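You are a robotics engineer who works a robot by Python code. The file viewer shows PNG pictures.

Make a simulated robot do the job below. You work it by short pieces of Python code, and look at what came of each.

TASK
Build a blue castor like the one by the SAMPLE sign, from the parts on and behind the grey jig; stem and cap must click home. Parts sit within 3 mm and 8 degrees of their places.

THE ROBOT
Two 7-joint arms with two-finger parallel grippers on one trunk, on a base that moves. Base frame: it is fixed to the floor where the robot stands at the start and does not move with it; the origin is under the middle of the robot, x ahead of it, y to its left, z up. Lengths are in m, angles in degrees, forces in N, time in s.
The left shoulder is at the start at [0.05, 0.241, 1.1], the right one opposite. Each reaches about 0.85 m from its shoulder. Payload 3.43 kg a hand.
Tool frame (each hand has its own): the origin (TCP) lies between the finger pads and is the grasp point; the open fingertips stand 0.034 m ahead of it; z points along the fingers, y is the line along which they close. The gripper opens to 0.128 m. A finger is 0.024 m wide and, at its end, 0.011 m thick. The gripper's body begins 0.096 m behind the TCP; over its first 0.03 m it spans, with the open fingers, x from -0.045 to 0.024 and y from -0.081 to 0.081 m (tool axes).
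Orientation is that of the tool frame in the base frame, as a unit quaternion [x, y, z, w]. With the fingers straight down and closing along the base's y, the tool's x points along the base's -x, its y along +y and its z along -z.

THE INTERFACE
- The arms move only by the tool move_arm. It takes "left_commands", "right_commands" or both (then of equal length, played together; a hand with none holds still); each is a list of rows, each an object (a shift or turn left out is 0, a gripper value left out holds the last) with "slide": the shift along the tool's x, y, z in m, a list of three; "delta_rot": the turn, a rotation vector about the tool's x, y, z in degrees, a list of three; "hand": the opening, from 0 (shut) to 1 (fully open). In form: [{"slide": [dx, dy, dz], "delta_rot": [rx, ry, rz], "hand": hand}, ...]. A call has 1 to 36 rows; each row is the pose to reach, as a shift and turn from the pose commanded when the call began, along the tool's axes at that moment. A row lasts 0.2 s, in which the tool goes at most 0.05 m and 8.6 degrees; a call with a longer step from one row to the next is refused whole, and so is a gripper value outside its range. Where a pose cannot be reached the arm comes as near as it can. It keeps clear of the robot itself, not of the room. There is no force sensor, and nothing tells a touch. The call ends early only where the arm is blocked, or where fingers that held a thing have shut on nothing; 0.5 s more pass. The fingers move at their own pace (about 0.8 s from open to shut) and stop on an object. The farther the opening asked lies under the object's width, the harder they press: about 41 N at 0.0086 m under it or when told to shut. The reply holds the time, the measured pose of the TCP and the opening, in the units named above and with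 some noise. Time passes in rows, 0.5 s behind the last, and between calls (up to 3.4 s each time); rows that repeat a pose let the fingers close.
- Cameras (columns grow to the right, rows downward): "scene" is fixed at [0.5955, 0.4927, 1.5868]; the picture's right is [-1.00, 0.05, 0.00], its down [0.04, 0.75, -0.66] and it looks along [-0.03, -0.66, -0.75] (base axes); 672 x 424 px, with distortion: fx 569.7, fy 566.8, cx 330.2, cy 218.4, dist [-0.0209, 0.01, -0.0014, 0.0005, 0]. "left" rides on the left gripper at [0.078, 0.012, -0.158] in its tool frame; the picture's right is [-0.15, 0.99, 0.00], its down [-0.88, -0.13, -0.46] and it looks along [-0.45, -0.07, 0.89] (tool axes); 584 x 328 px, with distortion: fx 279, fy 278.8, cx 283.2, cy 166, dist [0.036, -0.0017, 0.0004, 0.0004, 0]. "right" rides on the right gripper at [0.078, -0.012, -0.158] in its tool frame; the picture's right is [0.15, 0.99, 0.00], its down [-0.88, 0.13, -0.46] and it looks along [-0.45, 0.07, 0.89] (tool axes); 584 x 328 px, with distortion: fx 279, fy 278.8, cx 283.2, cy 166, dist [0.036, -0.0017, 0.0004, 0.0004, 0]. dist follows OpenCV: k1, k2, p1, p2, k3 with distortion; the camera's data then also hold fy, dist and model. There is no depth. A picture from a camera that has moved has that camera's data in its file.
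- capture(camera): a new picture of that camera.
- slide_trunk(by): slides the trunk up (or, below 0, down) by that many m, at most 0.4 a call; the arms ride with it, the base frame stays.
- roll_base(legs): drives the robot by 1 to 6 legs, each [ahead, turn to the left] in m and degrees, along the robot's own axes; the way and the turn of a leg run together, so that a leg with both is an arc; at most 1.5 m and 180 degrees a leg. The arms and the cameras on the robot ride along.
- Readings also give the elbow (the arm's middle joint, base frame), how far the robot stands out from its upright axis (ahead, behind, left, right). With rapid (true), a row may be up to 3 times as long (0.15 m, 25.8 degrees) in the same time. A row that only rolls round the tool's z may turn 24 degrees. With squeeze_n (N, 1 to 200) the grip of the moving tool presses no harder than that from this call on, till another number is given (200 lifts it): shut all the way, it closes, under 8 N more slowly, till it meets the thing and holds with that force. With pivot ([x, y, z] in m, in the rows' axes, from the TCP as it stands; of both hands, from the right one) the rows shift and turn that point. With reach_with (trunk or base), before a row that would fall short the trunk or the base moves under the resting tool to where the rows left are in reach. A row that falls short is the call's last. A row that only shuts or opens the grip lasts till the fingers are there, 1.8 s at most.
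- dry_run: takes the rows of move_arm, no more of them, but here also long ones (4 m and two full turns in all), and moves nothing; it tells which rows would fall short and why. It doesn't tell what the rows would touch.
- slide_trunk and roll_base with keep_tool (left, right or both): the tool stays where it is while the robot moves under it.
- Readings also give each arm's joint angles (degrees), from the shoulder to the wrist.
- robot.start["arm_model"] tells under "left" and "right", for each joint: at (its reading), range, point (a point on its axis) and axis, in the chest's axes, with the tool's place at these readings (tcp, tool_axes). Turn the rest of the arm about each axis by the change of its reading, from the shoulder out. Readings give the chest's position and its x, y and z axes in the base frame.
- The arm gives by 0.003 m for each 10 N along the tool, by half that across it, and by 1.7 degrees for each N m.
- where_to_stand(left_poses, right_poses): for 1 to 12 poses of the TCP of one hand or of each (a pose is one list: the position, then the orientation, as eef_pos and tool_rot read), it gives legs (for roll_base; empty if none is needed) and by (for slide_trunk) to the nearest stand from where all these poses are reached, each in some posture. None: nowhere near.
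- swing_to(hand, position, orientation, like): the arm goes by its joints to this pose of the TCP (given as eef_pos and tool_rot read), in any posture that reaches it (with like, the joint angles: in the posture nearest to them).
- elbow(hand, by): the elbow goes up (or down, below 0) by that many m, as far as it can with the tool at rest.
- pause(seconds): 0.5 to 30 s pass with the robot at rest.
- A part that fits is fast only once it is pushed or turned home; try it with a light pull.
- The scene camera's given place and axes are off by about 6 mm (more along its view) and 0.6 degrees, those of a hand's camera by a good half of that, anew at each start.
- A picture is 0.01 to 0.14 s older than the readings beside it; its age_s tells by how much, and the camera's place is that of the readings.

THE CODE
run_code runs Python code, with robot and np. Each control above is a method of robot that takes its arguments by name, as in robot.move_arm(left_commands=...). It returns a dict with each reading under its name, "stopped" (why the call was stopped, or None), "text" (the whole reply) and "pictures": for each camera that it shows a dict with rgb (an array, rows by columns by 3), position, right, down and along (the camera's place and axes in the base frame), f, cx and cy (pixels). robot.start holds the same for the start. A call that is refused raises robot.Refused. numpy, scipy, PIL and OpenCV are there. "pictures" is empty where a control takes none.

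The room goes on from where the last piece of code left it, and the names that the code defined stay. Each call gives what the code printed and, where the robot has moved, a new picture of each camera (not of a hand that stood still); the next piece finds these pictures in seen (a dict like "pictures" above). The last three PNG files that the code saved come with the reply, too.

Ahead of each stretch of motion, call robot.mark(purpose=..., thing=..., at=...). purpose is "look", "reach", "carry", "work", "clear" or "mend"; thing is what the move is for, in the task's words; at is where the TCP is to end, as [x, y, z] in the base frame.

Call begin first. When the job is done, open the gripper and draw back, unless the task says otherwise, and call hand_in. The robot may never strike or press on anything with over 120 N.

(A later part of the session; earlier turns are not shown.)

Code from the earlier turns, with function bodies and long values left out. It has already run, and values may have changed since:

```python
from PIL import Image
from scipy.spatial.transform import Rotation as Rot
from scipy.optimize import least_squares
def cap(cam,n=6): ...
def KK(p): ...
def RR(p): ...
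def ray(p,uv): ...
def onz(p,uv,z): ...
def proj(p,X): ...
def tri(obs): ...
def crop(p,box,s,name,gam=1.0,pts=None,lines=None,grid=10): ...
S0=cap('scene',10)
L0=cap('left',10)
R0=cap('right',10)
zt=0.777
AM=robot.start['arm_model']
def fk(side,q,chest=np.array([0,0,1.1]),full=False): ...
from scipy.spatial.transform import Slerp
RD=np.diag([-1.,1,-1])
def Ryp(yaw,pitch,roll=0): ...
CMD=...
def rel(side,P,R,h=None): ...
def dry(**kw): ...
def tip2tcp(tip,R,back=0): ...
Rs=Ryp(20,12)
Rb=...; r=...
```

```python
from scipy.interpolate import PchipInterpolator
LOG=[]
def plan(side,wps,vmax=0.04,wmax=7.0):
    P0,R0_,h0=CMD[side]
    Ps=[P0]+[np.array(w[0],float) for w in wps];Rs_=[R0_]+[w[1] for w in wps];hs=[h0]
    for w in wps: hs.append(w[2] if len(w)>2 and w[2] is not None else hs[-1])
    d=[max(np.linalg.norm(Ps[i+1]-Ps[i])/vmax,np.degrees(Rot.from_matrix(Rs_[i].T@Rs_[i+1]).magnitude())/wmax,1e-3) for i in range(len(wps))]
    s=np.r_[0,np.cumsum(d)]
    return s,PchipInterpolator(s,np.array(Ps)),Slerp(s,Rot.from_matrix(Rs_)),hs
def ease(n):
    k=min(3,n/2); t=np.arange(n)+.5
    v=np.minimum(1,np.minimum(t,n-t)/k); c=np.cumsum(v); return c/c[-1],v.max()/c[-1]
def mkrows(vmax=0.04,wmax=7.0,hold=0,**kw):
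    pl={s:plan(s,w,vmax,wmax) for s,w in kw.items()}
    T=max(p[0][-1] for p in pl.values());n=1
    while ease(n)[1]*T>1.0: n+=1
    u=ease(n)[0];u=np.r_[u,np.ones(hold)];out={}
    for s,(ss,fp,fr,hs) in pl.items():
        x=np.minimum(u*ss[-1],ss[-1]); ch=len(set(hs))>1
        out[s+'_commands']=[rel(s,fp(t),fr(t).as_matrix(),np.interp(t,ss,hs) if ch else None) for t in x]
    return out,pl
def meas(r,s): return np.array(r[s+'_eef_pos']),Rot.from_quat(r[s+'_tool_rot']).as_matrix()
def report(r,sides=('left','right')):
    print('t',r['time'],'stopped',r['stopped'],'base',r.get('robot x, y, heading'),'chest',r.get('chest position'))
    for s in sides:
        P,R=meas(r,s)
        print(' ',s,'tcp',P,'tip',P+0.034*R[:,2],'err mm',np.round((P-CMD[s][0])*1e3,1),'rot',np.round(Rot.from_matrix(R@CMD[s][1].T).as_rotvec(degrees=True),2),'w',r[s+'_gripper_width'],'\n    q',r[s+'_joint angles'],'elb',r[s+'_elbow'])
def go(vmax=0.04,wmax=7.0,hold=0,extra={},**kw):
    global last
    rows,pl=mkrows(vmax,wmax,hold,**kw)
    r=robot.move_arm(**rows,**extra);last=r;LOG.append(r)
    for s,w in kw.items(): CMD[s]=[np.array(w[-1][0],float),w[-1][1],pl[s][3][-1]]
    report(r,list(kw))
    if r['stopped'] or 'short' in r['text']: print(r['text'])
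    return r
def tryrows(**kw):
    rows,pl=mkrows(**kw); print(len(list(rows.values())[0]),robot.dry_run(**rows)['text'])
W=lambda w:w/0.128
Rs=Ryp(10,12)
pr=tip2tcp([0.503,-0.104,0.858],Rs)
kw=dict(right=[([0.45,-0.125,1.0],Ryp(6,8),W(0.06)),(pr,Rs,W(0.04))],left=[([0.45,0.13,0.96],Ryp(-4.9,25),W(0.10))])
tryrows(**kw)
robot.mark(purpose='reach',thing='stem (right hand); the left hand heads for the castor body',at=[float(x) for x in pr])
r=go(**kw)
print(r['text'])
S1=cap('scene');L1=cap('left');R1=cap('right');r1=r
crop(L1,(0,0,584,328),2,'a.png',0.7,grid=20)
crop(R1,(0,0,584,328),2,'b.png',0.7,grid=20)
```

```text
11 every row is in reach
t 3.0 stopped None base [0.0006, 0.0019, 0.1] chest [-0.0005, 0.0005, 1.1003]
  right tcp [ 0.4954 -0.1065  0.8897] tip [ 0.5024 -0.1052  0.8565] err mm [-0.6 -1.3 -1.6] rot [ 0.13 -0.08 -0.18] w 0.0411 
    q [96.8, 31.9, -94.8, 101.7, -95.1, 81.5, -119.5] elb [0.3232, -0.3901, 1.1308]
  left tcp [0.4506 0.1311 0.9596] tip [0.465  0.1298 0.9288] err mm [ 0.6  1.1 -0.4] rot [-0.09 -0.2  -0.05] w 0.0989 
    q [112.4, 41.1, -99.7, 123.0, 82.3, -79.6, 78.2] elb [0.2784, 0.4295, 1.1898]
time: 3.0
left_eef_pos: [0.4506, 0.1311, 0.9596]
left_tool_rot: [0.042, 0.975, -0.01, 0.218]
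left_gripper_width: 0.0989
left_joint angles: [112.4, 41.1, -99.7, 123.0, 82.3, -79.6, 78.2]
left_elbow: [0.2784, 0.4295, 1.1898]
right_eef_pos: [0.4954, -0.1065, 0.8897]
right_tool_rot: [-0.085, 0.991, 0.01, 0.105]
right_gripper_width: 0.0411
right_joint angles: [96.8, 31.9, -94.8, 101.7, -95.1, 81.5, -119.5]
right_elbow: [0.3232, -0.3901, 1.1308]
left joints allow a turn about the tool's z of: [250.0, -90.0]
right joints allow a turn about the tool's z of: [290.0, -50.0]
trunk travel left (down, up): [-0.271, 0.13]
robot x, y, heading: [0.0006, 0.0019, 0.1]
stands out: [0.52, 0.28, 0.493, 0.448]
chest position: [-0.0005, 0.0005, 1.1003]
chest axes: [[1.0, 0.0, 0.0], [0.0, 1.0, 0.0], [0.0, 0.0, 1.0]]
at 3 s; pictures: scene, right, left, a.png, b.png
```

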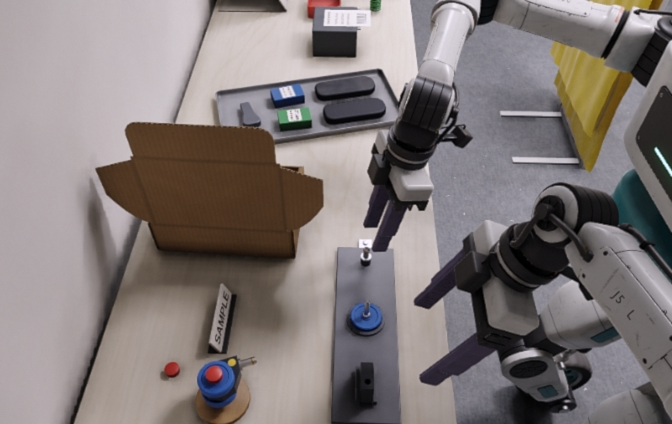

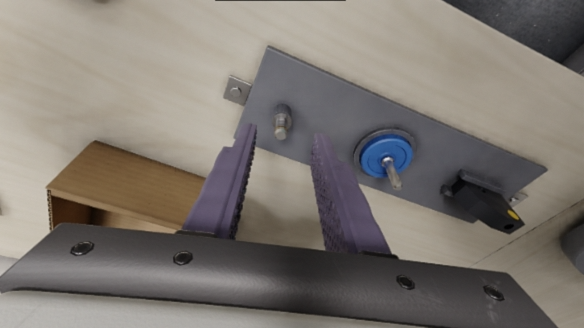

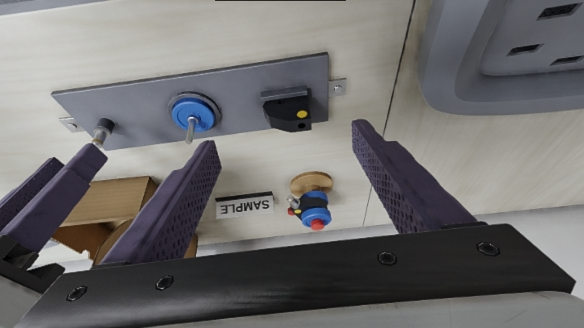

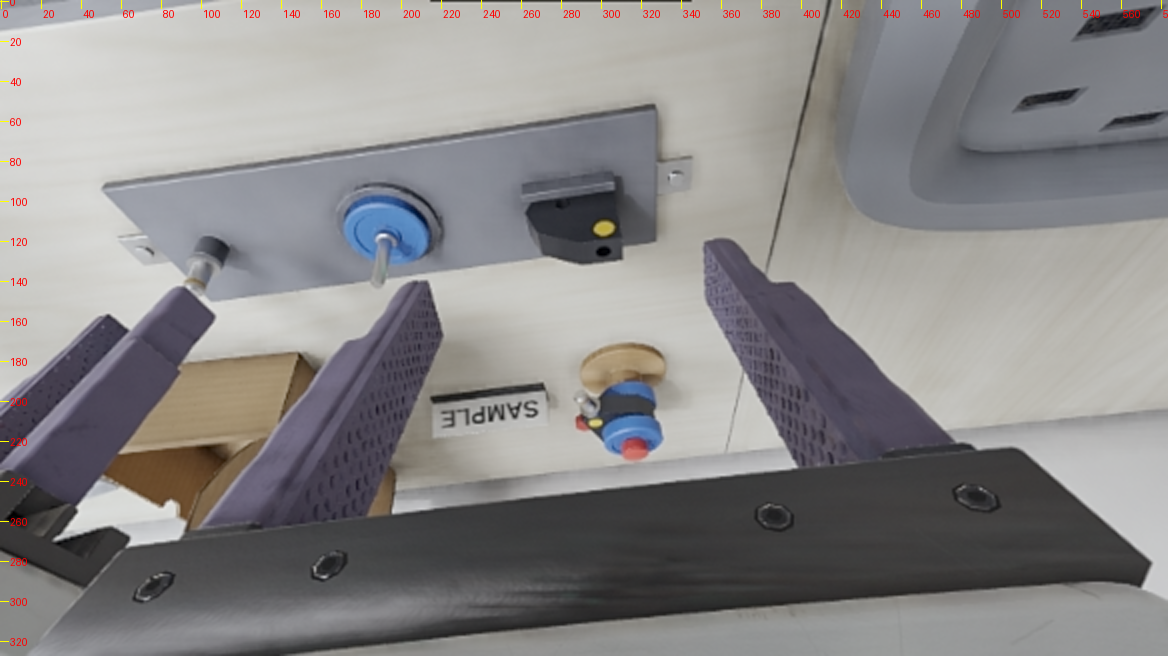

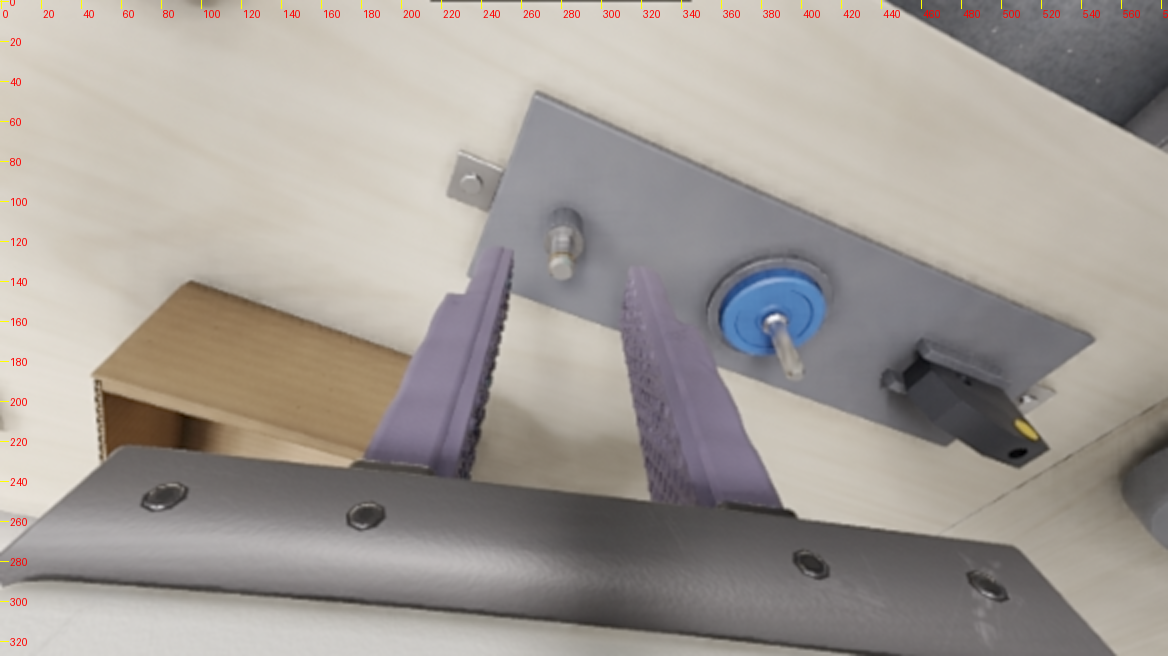

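```python
crop(L1,(240,40,360,140),10,'a.png',0.5)
crop(L1,(40,80,230,175),7,'b.png',0.7)
crop(R1,(215,35,335,150),10,'c.png',0.8)
```

```text
at 3 s; pictures: a.png, b.png, c.png
```

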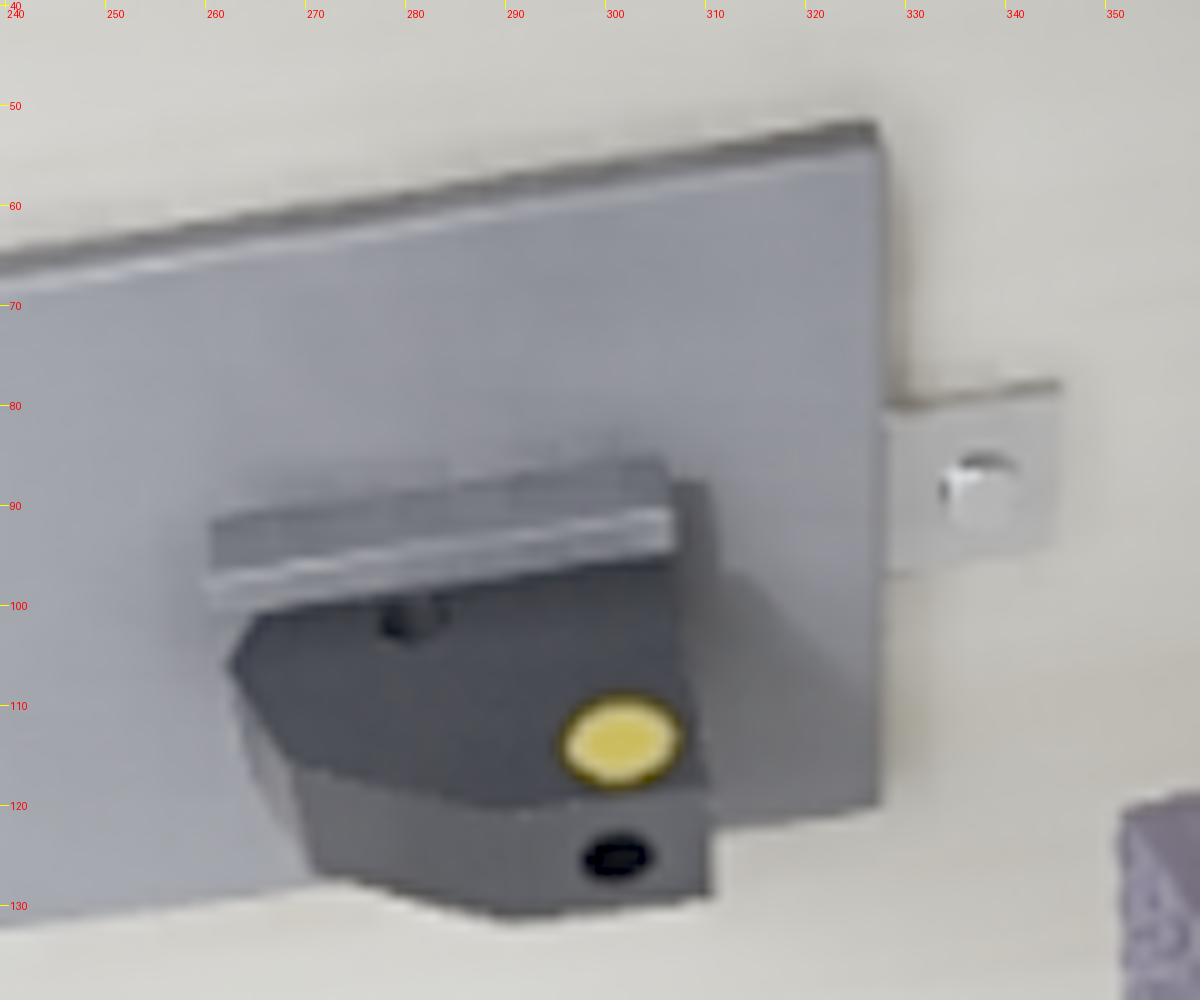

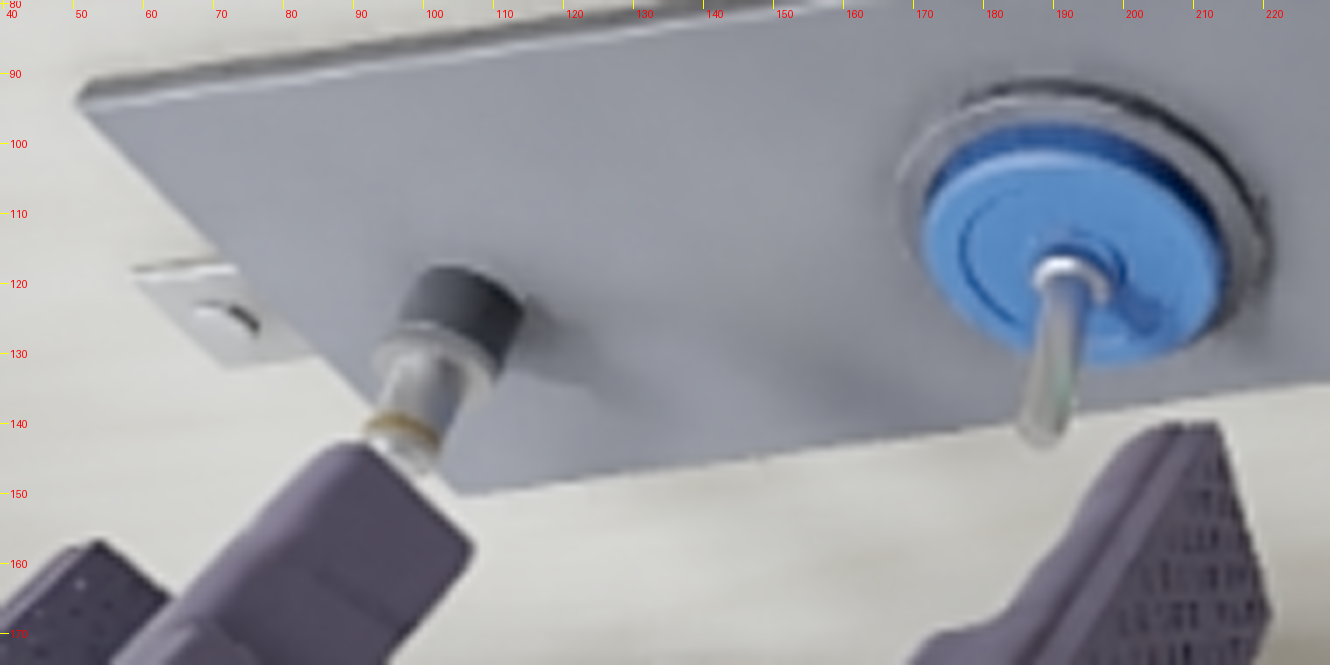

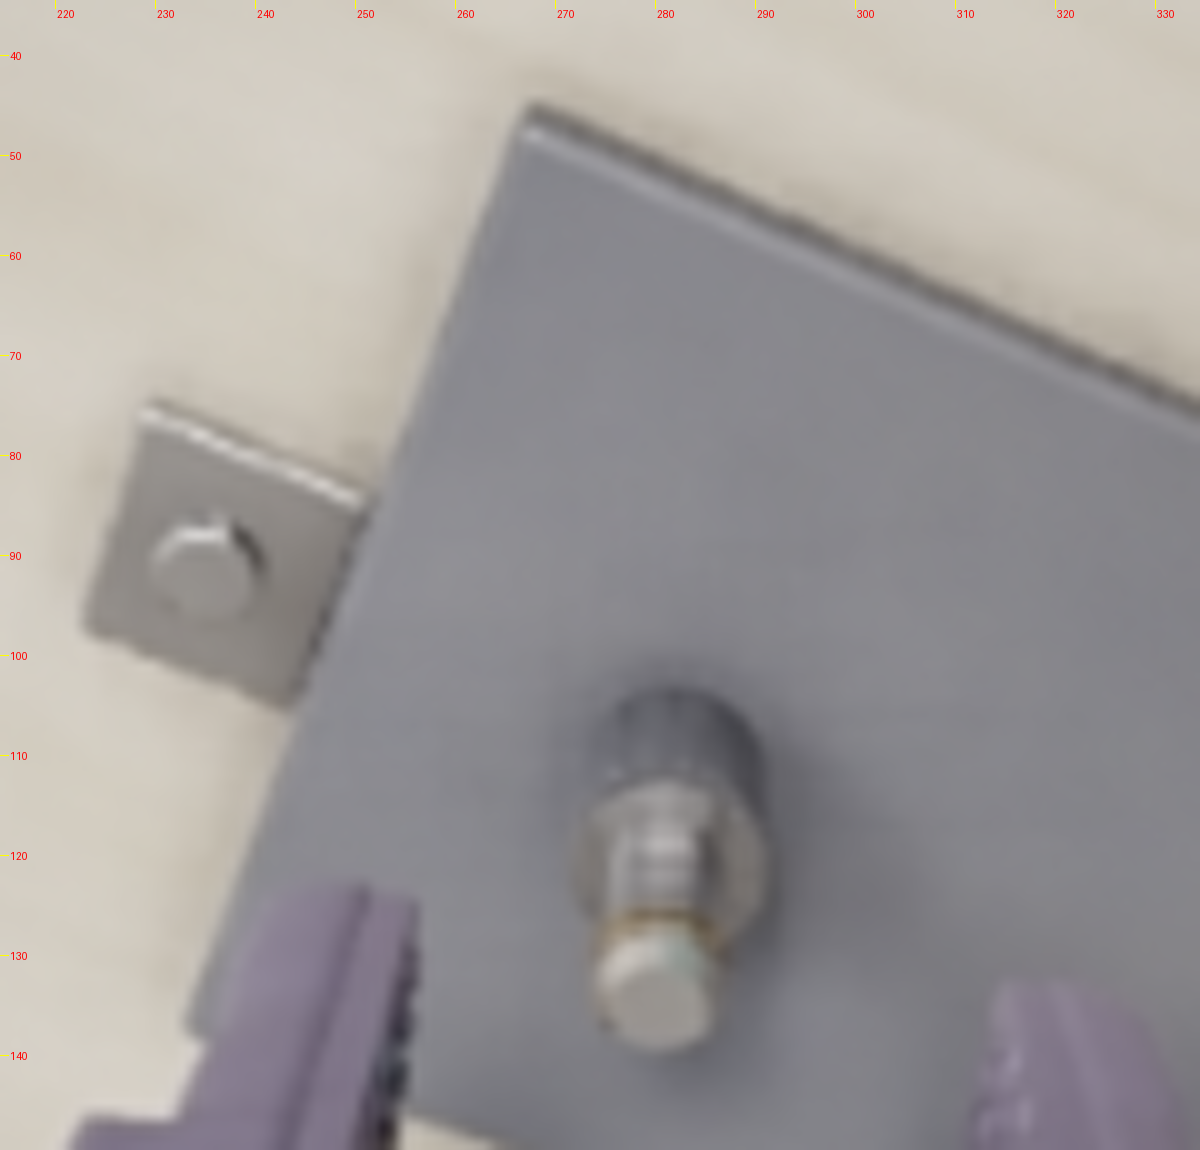

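```python
crop(R1,(430,155,555,240),10,'a.png',0.5)
crop(R1,(340,118,430,200),10,'b.png',0.8)
crop(L1,(275,160,345,235),12,'c.png',0.6)
```

```text
at 3 s; pictures: a.png, b.png, c.png
```

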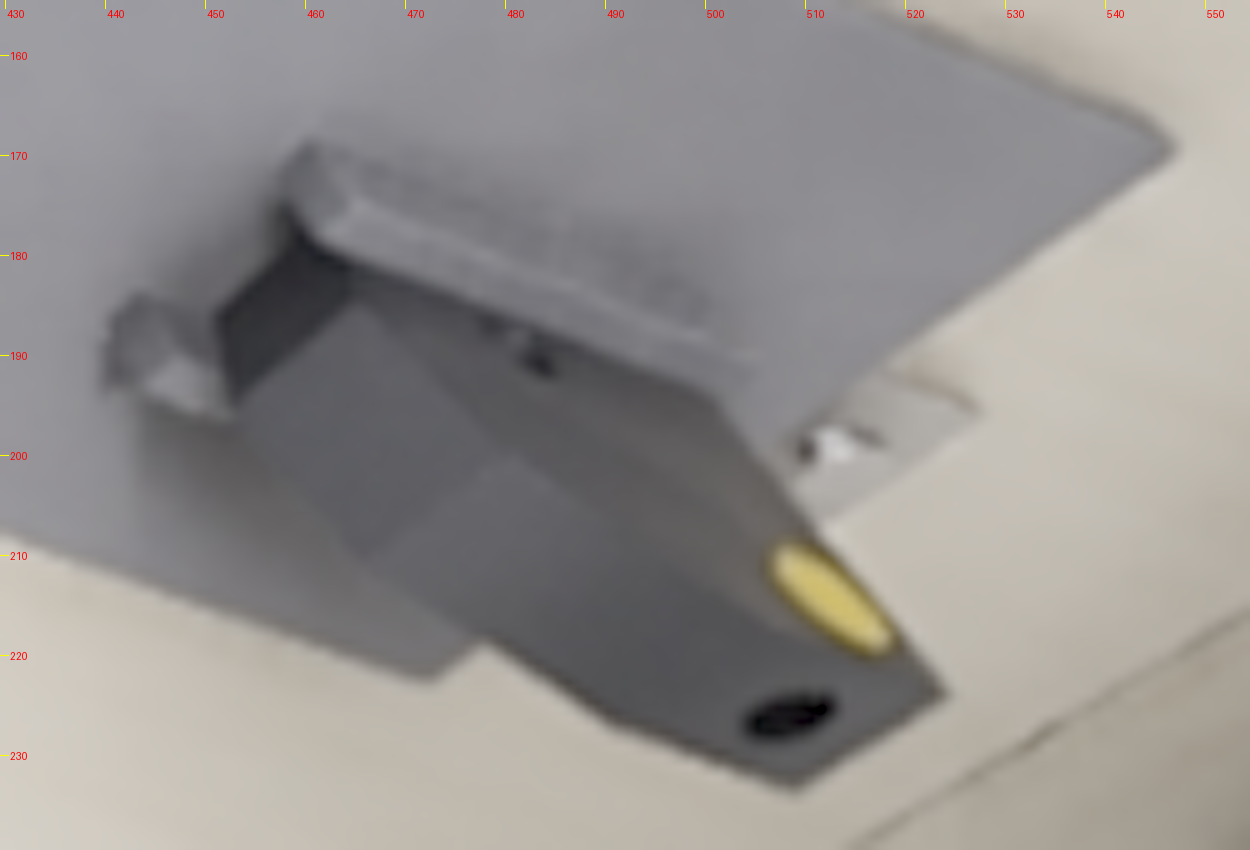

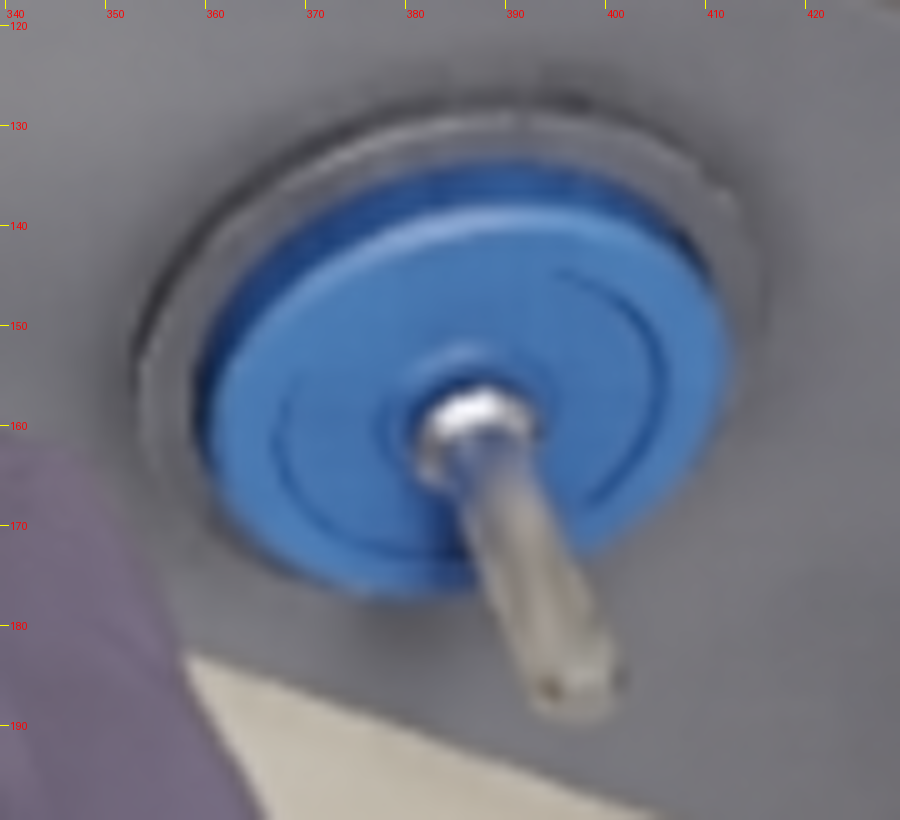

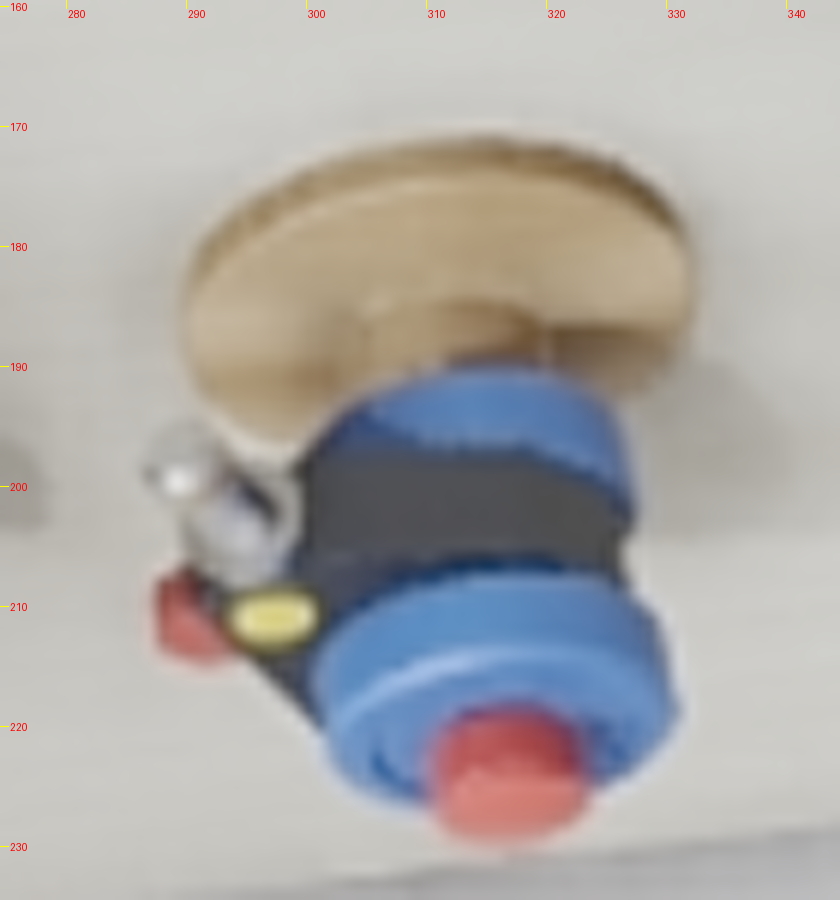

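```python
V={'S':('scene',S0),'L0':('left',L0),'R0':('right',R0),'L1':('left',L1),'R1':('right',R1)}
OBS={
'wheelhole':{'S':(391.1,186.3),'L0':(79.8,157.7),'R0':(217.9,139.9)},
'axletop':{'S':(366.7,300.6),'L0':(232.6,186),'R0':(373.2,211.3),'L1':(188,141.6),'R1':(397.4,187.6)},
'collar':{'S':(365.8,313.6),'L0':(235.8,175.6),'R0':(367.4,199.3),'L1':(192.5,120),'R1':(387.3,161.5)},
'stemtop':{'S':(365.9,248),'R0':(311,194.6),'R1':(280.5,135.5),'L1':(96.3,145)},
'stemcol':{'S':(365.5,255.5),'R1':(281.4,122.6),'L1':(101.3,133)},
'bodyhole':{'S':(367.2,381.1),'L0':(302.6,181.6),'L1':(301.2,125.2),'R1':(508.5,226)},
'dot':{'L0':(303.4,174.7),'L1':(301.6,113.5),'R1':(512.7,214.3)},
'jig_nr':{'S':(392.9,248.4),'L0':(157.7,153.7),'R0':(298.4,156.6),'L1':(50.3,94.2),'R1':(266.6,46.8)},
'jig_fr':{'S':(337.5,247),'R0':(285.8,200),'L1':(104.8,150.5),'R1':(232.8,137.7)},
'jig_nl':{'L0':(319.7,145.3),'L1':(327.7,54),'R1':(547.7,169.4)},
'jig_fl':{'L0':(319.7,188),'L1':(327.6,120),'R1':(472.5,223)},
'body_c1':{'S':(373.3,388.8),'L0':(308,177.3),'L1':(310.3,118),'R1':(524.6,223.7)},
'body_c2':{'S':(360.4,388.8),'L0':(308.4,185.2),'L1':(311,129.3),'R1':(509,234)},
'body_d2':{'L1':(290,131.8),'R1':(490.5,226.7)},
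'body_e1':{'L1':(268.7,115.7),'R1':(480.3,200),'S':(372.5,362)},
'body_e2':{'L1':(270.6,126.8),'R1':(465.7,210.7),'S':(360.2,362)},
'body_v1':{'L1':(262,105.8),'R1':(465.2,184.3)},
'screwR':{'S':(364.7,242),'R0':(285.2,177),'R1':(234.8,92.2),'L1':(71.5,125.3)},
'screwL':{'L1':(337.6,89.6),'R1':(514.6,200)},
'wall_r':{'L1':(259.7,97.5),'R1':(464.6,174.2)},
'wall_l':{'L1':(306.5,90.3),'R1':(505.5,190.5)},
'sdot':{'S':(231.4,361.8),'L1':(297.3,210.8)},
'scap':{'S':(213.2,372.6),'L1':(316.9,226.4)},
'cap':{'S':(171.3,367.8),'L1':(292,212.5)},
}
TOOLOBS=[]  # (view, point in tool frame, uv, sigma)
POSE={'L0':meas(robot.start,'left'),'R0':meas(robot.start,'right'),'L1':meas(r1,'left'),'R1':meas(r1,'right')}
def corr(p,d):
    R=RR(p);q=dict(p);q['position']=np.array(p['position'])+R@d[:3];R2=R@Rot.from_rotvec(d[3:6]).as_matrix()
    q['right'],q['down'],q['along']=R2.T; return q
CAL={c:np.zeros(6) for c in ('scene','left','right')}
def BA(verbose=True):
    global CAL,X,VC
    names=[k for k in OBS if len(OBS[k])>1];vs=list(V);cams=list(CAL)
    x0=np.r_[np.zeros(18+6*len(vs)),np.concatenate([tri([(V[v][1],uv) for v,uv in OBS[k].items()])[0] for k in names])]
    def unpack(x):
        c={k:x[6*i:6*i+6] for i,k in enumerate(cams)};e={k:x[18+6*i:24+6*i] for i,k in enumerate(vs)}
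        return c,e,dict(zip(names,x[18+6*len(vs):].reshape(-1,3)))
    def f(x):
        c,e,X=unpack(x);res=[]
        for k in cams: res.append(c[k]/(np.r_[.005,.005,.008,[np.radians(.5)]*3] if k=='scene' else np.r_[[.003]*3,[np.radians(.3)]*3]))
        for v in vs:
            res.append(e[v]/np.r_[[.0002]*3,[np.radians(.05)]*3])
            p=corr(V[v][1],c[V[v][0]]+e[v]);ks=[k for k in names if v in OBS[k]]
            if ks: res.append(((proj(p,[X[k] for k in ks])-np.array([OBS[k][v] for k in ks]))/.3).ravel())
        for v,pt,uv,sg in TOOLOBS:
            P,R=POSE[v];res.append((proj(corr(V[v][1],c[V[v][0]]),P+R@np.array(pt))[0]-uv)/np.array(sg))
        return np.concatenate(res)
    s=least_squares(f,x0,loss='soft_l1',f_scale=2,x_scale=1e-3);CAL,e,X=unpack(s.x)
    VC={v:corr(V[v][1],CAL[V[v][0]]+e[v]) for v in vs}
    print('cost',s.cost,len(s.fun)-len(x0))
    for k in cams: print(k,np.round(CAL[k][:3]*1e3,1),np.round(np.degrees(CAL[k][3:]),2))
    if verbose:
        for k in names: print(k,X[k],{v:tuple(np.round(proj(VC[v],X[k])[0]-uv,1).tolist()) for v,uv in OBS[k].items()})
BA()
def fingerlines(p,P,R,w):
    L=[]
    for s in (-1,1):
        pts=[(0.012,s*w/2,-0.03),(0.012,s*w/2,0.034),(-0.012,s*w/2,0.034),(-0.012,s*w/2,-0.03)]
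        L.append(proj(p,[P+R@np.array(q) for q in pts]))
    return L
crop(VC['R1'],(220,105,350,200),9,'a.png',0.7,lines=fingerlines(VC['R1'],*POSE['R1'],0.0411))
crop(VC['L1'],(190,105,380,200),7,'b.png',0.7,lines=fingerlines(VC['L1'],*POSE['L1'],0.0989))
crop(VC['L1'],(20,120,130,210),8,'c.png',0.7,lines=fingerlines(VC['L1'],*POSE['R1'],0.0411))
```

```text
cost 33.24982254204314 80
scene [-3.3  2.3  7.3] [ 0.44 -0.15  0.22]
left [-0.8  1.3 -3.1] [ 0.22  0.07 -0.16]
right [ 0.9 -2.4 -1.4] [-0.48  0.14  0.01]
wheelhole [ 0.4447 -0.2789  0.7981] {'S': (0.3, 0.1), 'L0': (0.1, 0.4), 'R0': (-0.2, -0.1)}
axletop [0.5221 0.0102 0.8447] {'S': (-0.3, 0.0), 'L0': (-0.3, -0.3), 'R0': (0.0, 0.1), 'L1': (0.0, 0.1), 'R1': (0.1, -0.1)}
collar [0.5216 0.0105 0.808 ] {'S': (-0.1, -0.0), 'L0': (-0.4, 0.3), 'R0': (0.4, 0.1), 'L1': (-0.0, -0.4), 'R1': (-0.1, 0.0)}
stemtop [ 0.5121 -0.1033  0.8307] {'S': (-0.2, 0.3), 'R0': (0.1, -0.0), 'R1': (0.0, -0.1), 'L1': (-0.1, 0.3)}
stemcol [ 0.5115 -0.1034  0.8109] {'S': (0.1, -0.1), 'R1': (-0.0, -0.1), 'L1': (0.1, 0.1)}
bodyhole [0.5333 0.141  0.8426] {'S': (-0.1, 0.0), 'L0': (-0.1, -0.1), 'L1': (-0.0, 0.0), 'R1': (0.0, 0.0)}
dot [0.5244 0.1439 0.8336] {'L0': (-0.2, 0.2), 'L1': (0.1, 0.1), 'R1': (0.0, -0.1)}
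jig_nr [ 0.4598 -0.1334  0.7902] {'S': (-0.3, -0.4), 'L0': (0.3, -0.0), 'R0': (0.0, 0.0), 'L1': (-0.1, -0.2), 'R1': (0.0, 0.1)}
jig_fr [ 0.557  -0.1419  0.7904] {'S': (0.0, -0.5), 'R0': (-0.0, -0.3), 'L1': (0.1, -0.5), 'R1': (-0.0, 0.4)}
jig_nl [0.4874 0.1832 0.79  ] {'L0': (0.0, -0.2), 'L1': (0.1, 0.3), 'R1': (0.0, -0.2)}
jig_fl [0.5848 0.1748 0.7901] {'L0': (0.0, -0.0), 'L1': (0.1, 0.3), 'R1': (0.0, -0.3)}
body_c1 [0.5257 0.1524 0.8422] {'S': (0.1, -0.0), 'L0': (0.2, -0.2), 'L1': (-0.0, 0.0), 'R1': (-0.1, 0.1)}
body_c2 [0.5432 0.1512 0.8423] {'S': (0.1, -0.3), 'L0': (0.1, 0.1), 'L1': (0.3, 0.1), 'R1': (-0.1, -0.2)}
body_d2 [0.5403 0.1267 0.8423] {'L1': (-0.0, -0.0), 'R1': (-0.0, 0.0)}
body_e1 [0.5215 0.1062 0.8294] {'L1': (-0.3, 0.1), 'R1': (0.0, 0.1), 'S': (0.1, 0.4)}
body_e2 [0.5391 0.1044 0.8291] {'L1': (0.1, 0.0), 'R1': (-0.0, -0.0), 'S': (0.0, -0.1)}
body_v1 [0.5207 0.099  0.8103] {'L1': (-0.0, -0.1), 'R1': (-0.0, 0.1)}
screwR [ 0.5075 -0.1504  0.7887] {'S': (0.2, 0.3), 'R0': (0.1, 0.4), 'R1': (-0.1, -0.3), 'L1': (0.1, 0.3)}
screwL [0.5365 0.1911 0.7894] {'L1': (-0.2, -0.7), 'R1': (-0.1, 0.7)}
wall_r [0.5146 0.098  0.8017] {'L1': (-0.1, -0.3), 'R1': (-0.0, 0.3)}
wall_l [0.5196 0.1537 0.8013] {'L1': (0.0, 0.1), 'R1': (0.0, -0.1)}
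sdot [0.7219 0.1032 0.8453] {'S': (0.0, 0.1), 'L1': (-0.1, 0.1)}
scap [0.7415 0.1305 0.8688] {'S': (0.0, 0.1), 'L1': (-0.1, 0.1)}
cap [0.8208 0.0803 0.7921] {'S': (-0.0, -0.1), 'L1': (0.1, -0.1)}
at 3 s; pictures: a.png, b.png, c.png
```

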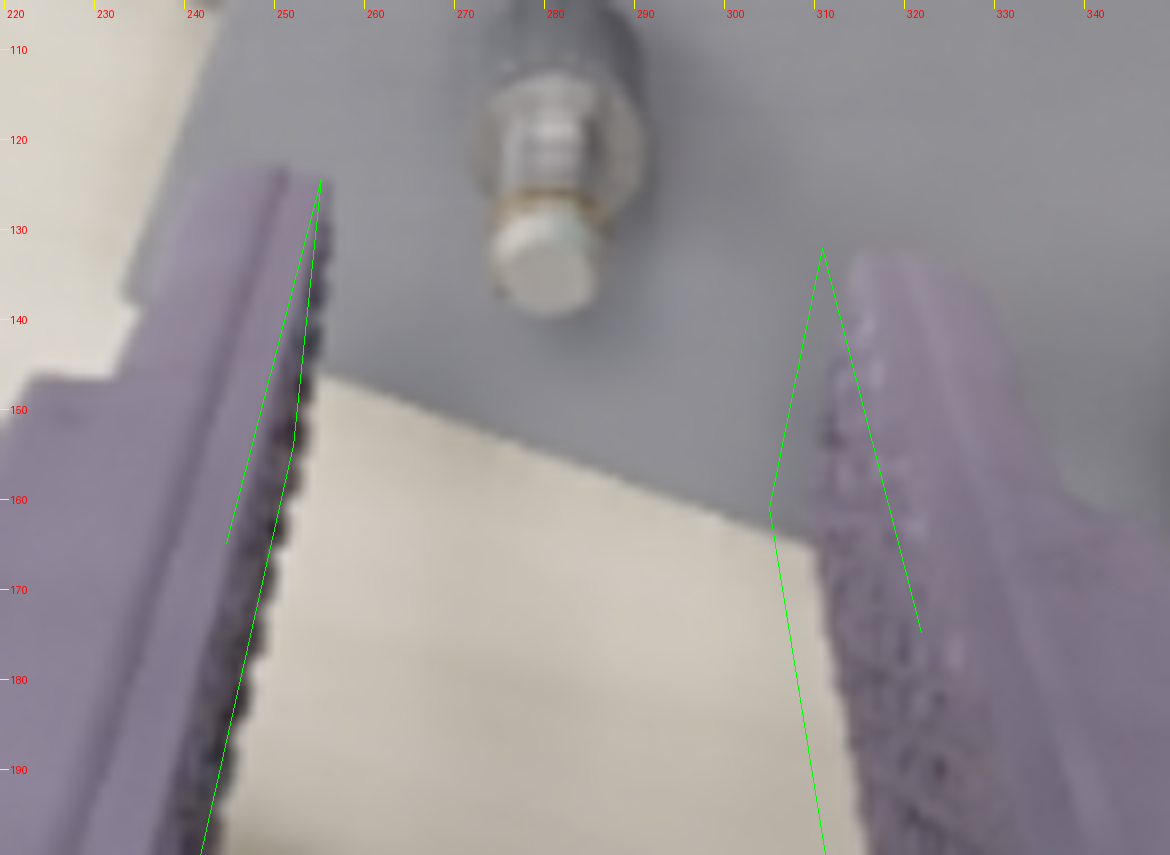

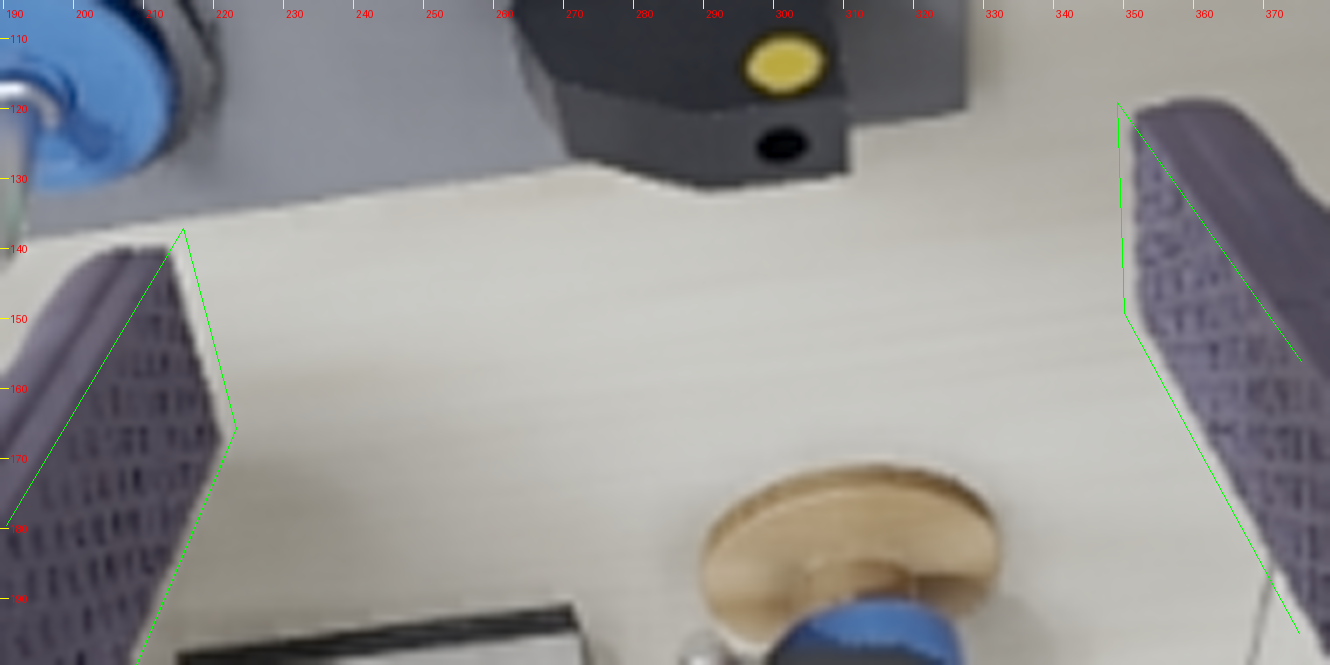

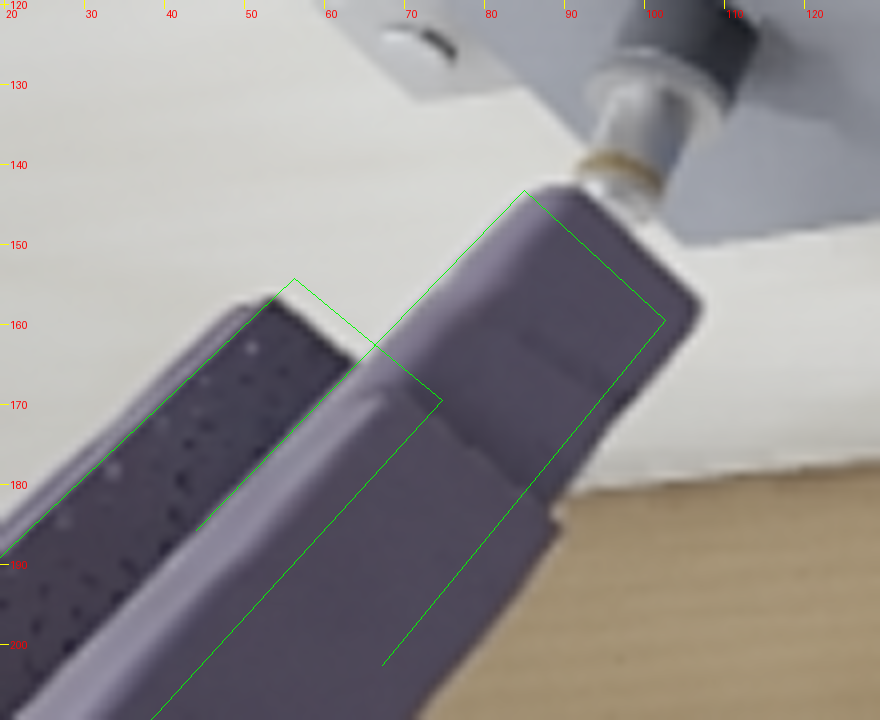

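```python
def multi(items,name,cols=3):
    ims=[crop(p,b,s,'/tmp/t.jpg',g,**(k[0] if k else {})) for p,b,s,g,*k in items]
    w=max(i.width for i in ims);h=max(i.height for i in ims)
    M=Image.new('RGB',(w*cols,h*(-(-len(ims)//cols))))
    for n,i in enumerate(ims): M.paste(i,(w*(n%cols),h*(n//cols)))
    M.save(name)
bx=lambda u,v,a=22,b=24:(int(u)-a,int(v)-b,int(u)+a,int(v)+b)
multi([(L0,bx(195,158),10,.7),(L0,bx(378,132),10,.7),(R0,bx(190,132),10,.7),(R0,bx(372,156),10,.7),(R1,bx(252,140),10,.7),(R1,bx(315,148),10,.7)],'a.png')
multi([(S0,bx(487,70),10,.7),(S0,bx(510,130),10,.7),(S0,bx(535,204),10,.7),(S0,bx(575,306),10,.7),(S1,bx(428,298),10,.7),(S1,bx(433,374),10,.7)],'b.png')
crop(S1,(355,205,405,260),14,'c.png',.7)
```

```text
at 3 s; pictures: a.png, b.png, c.png
```

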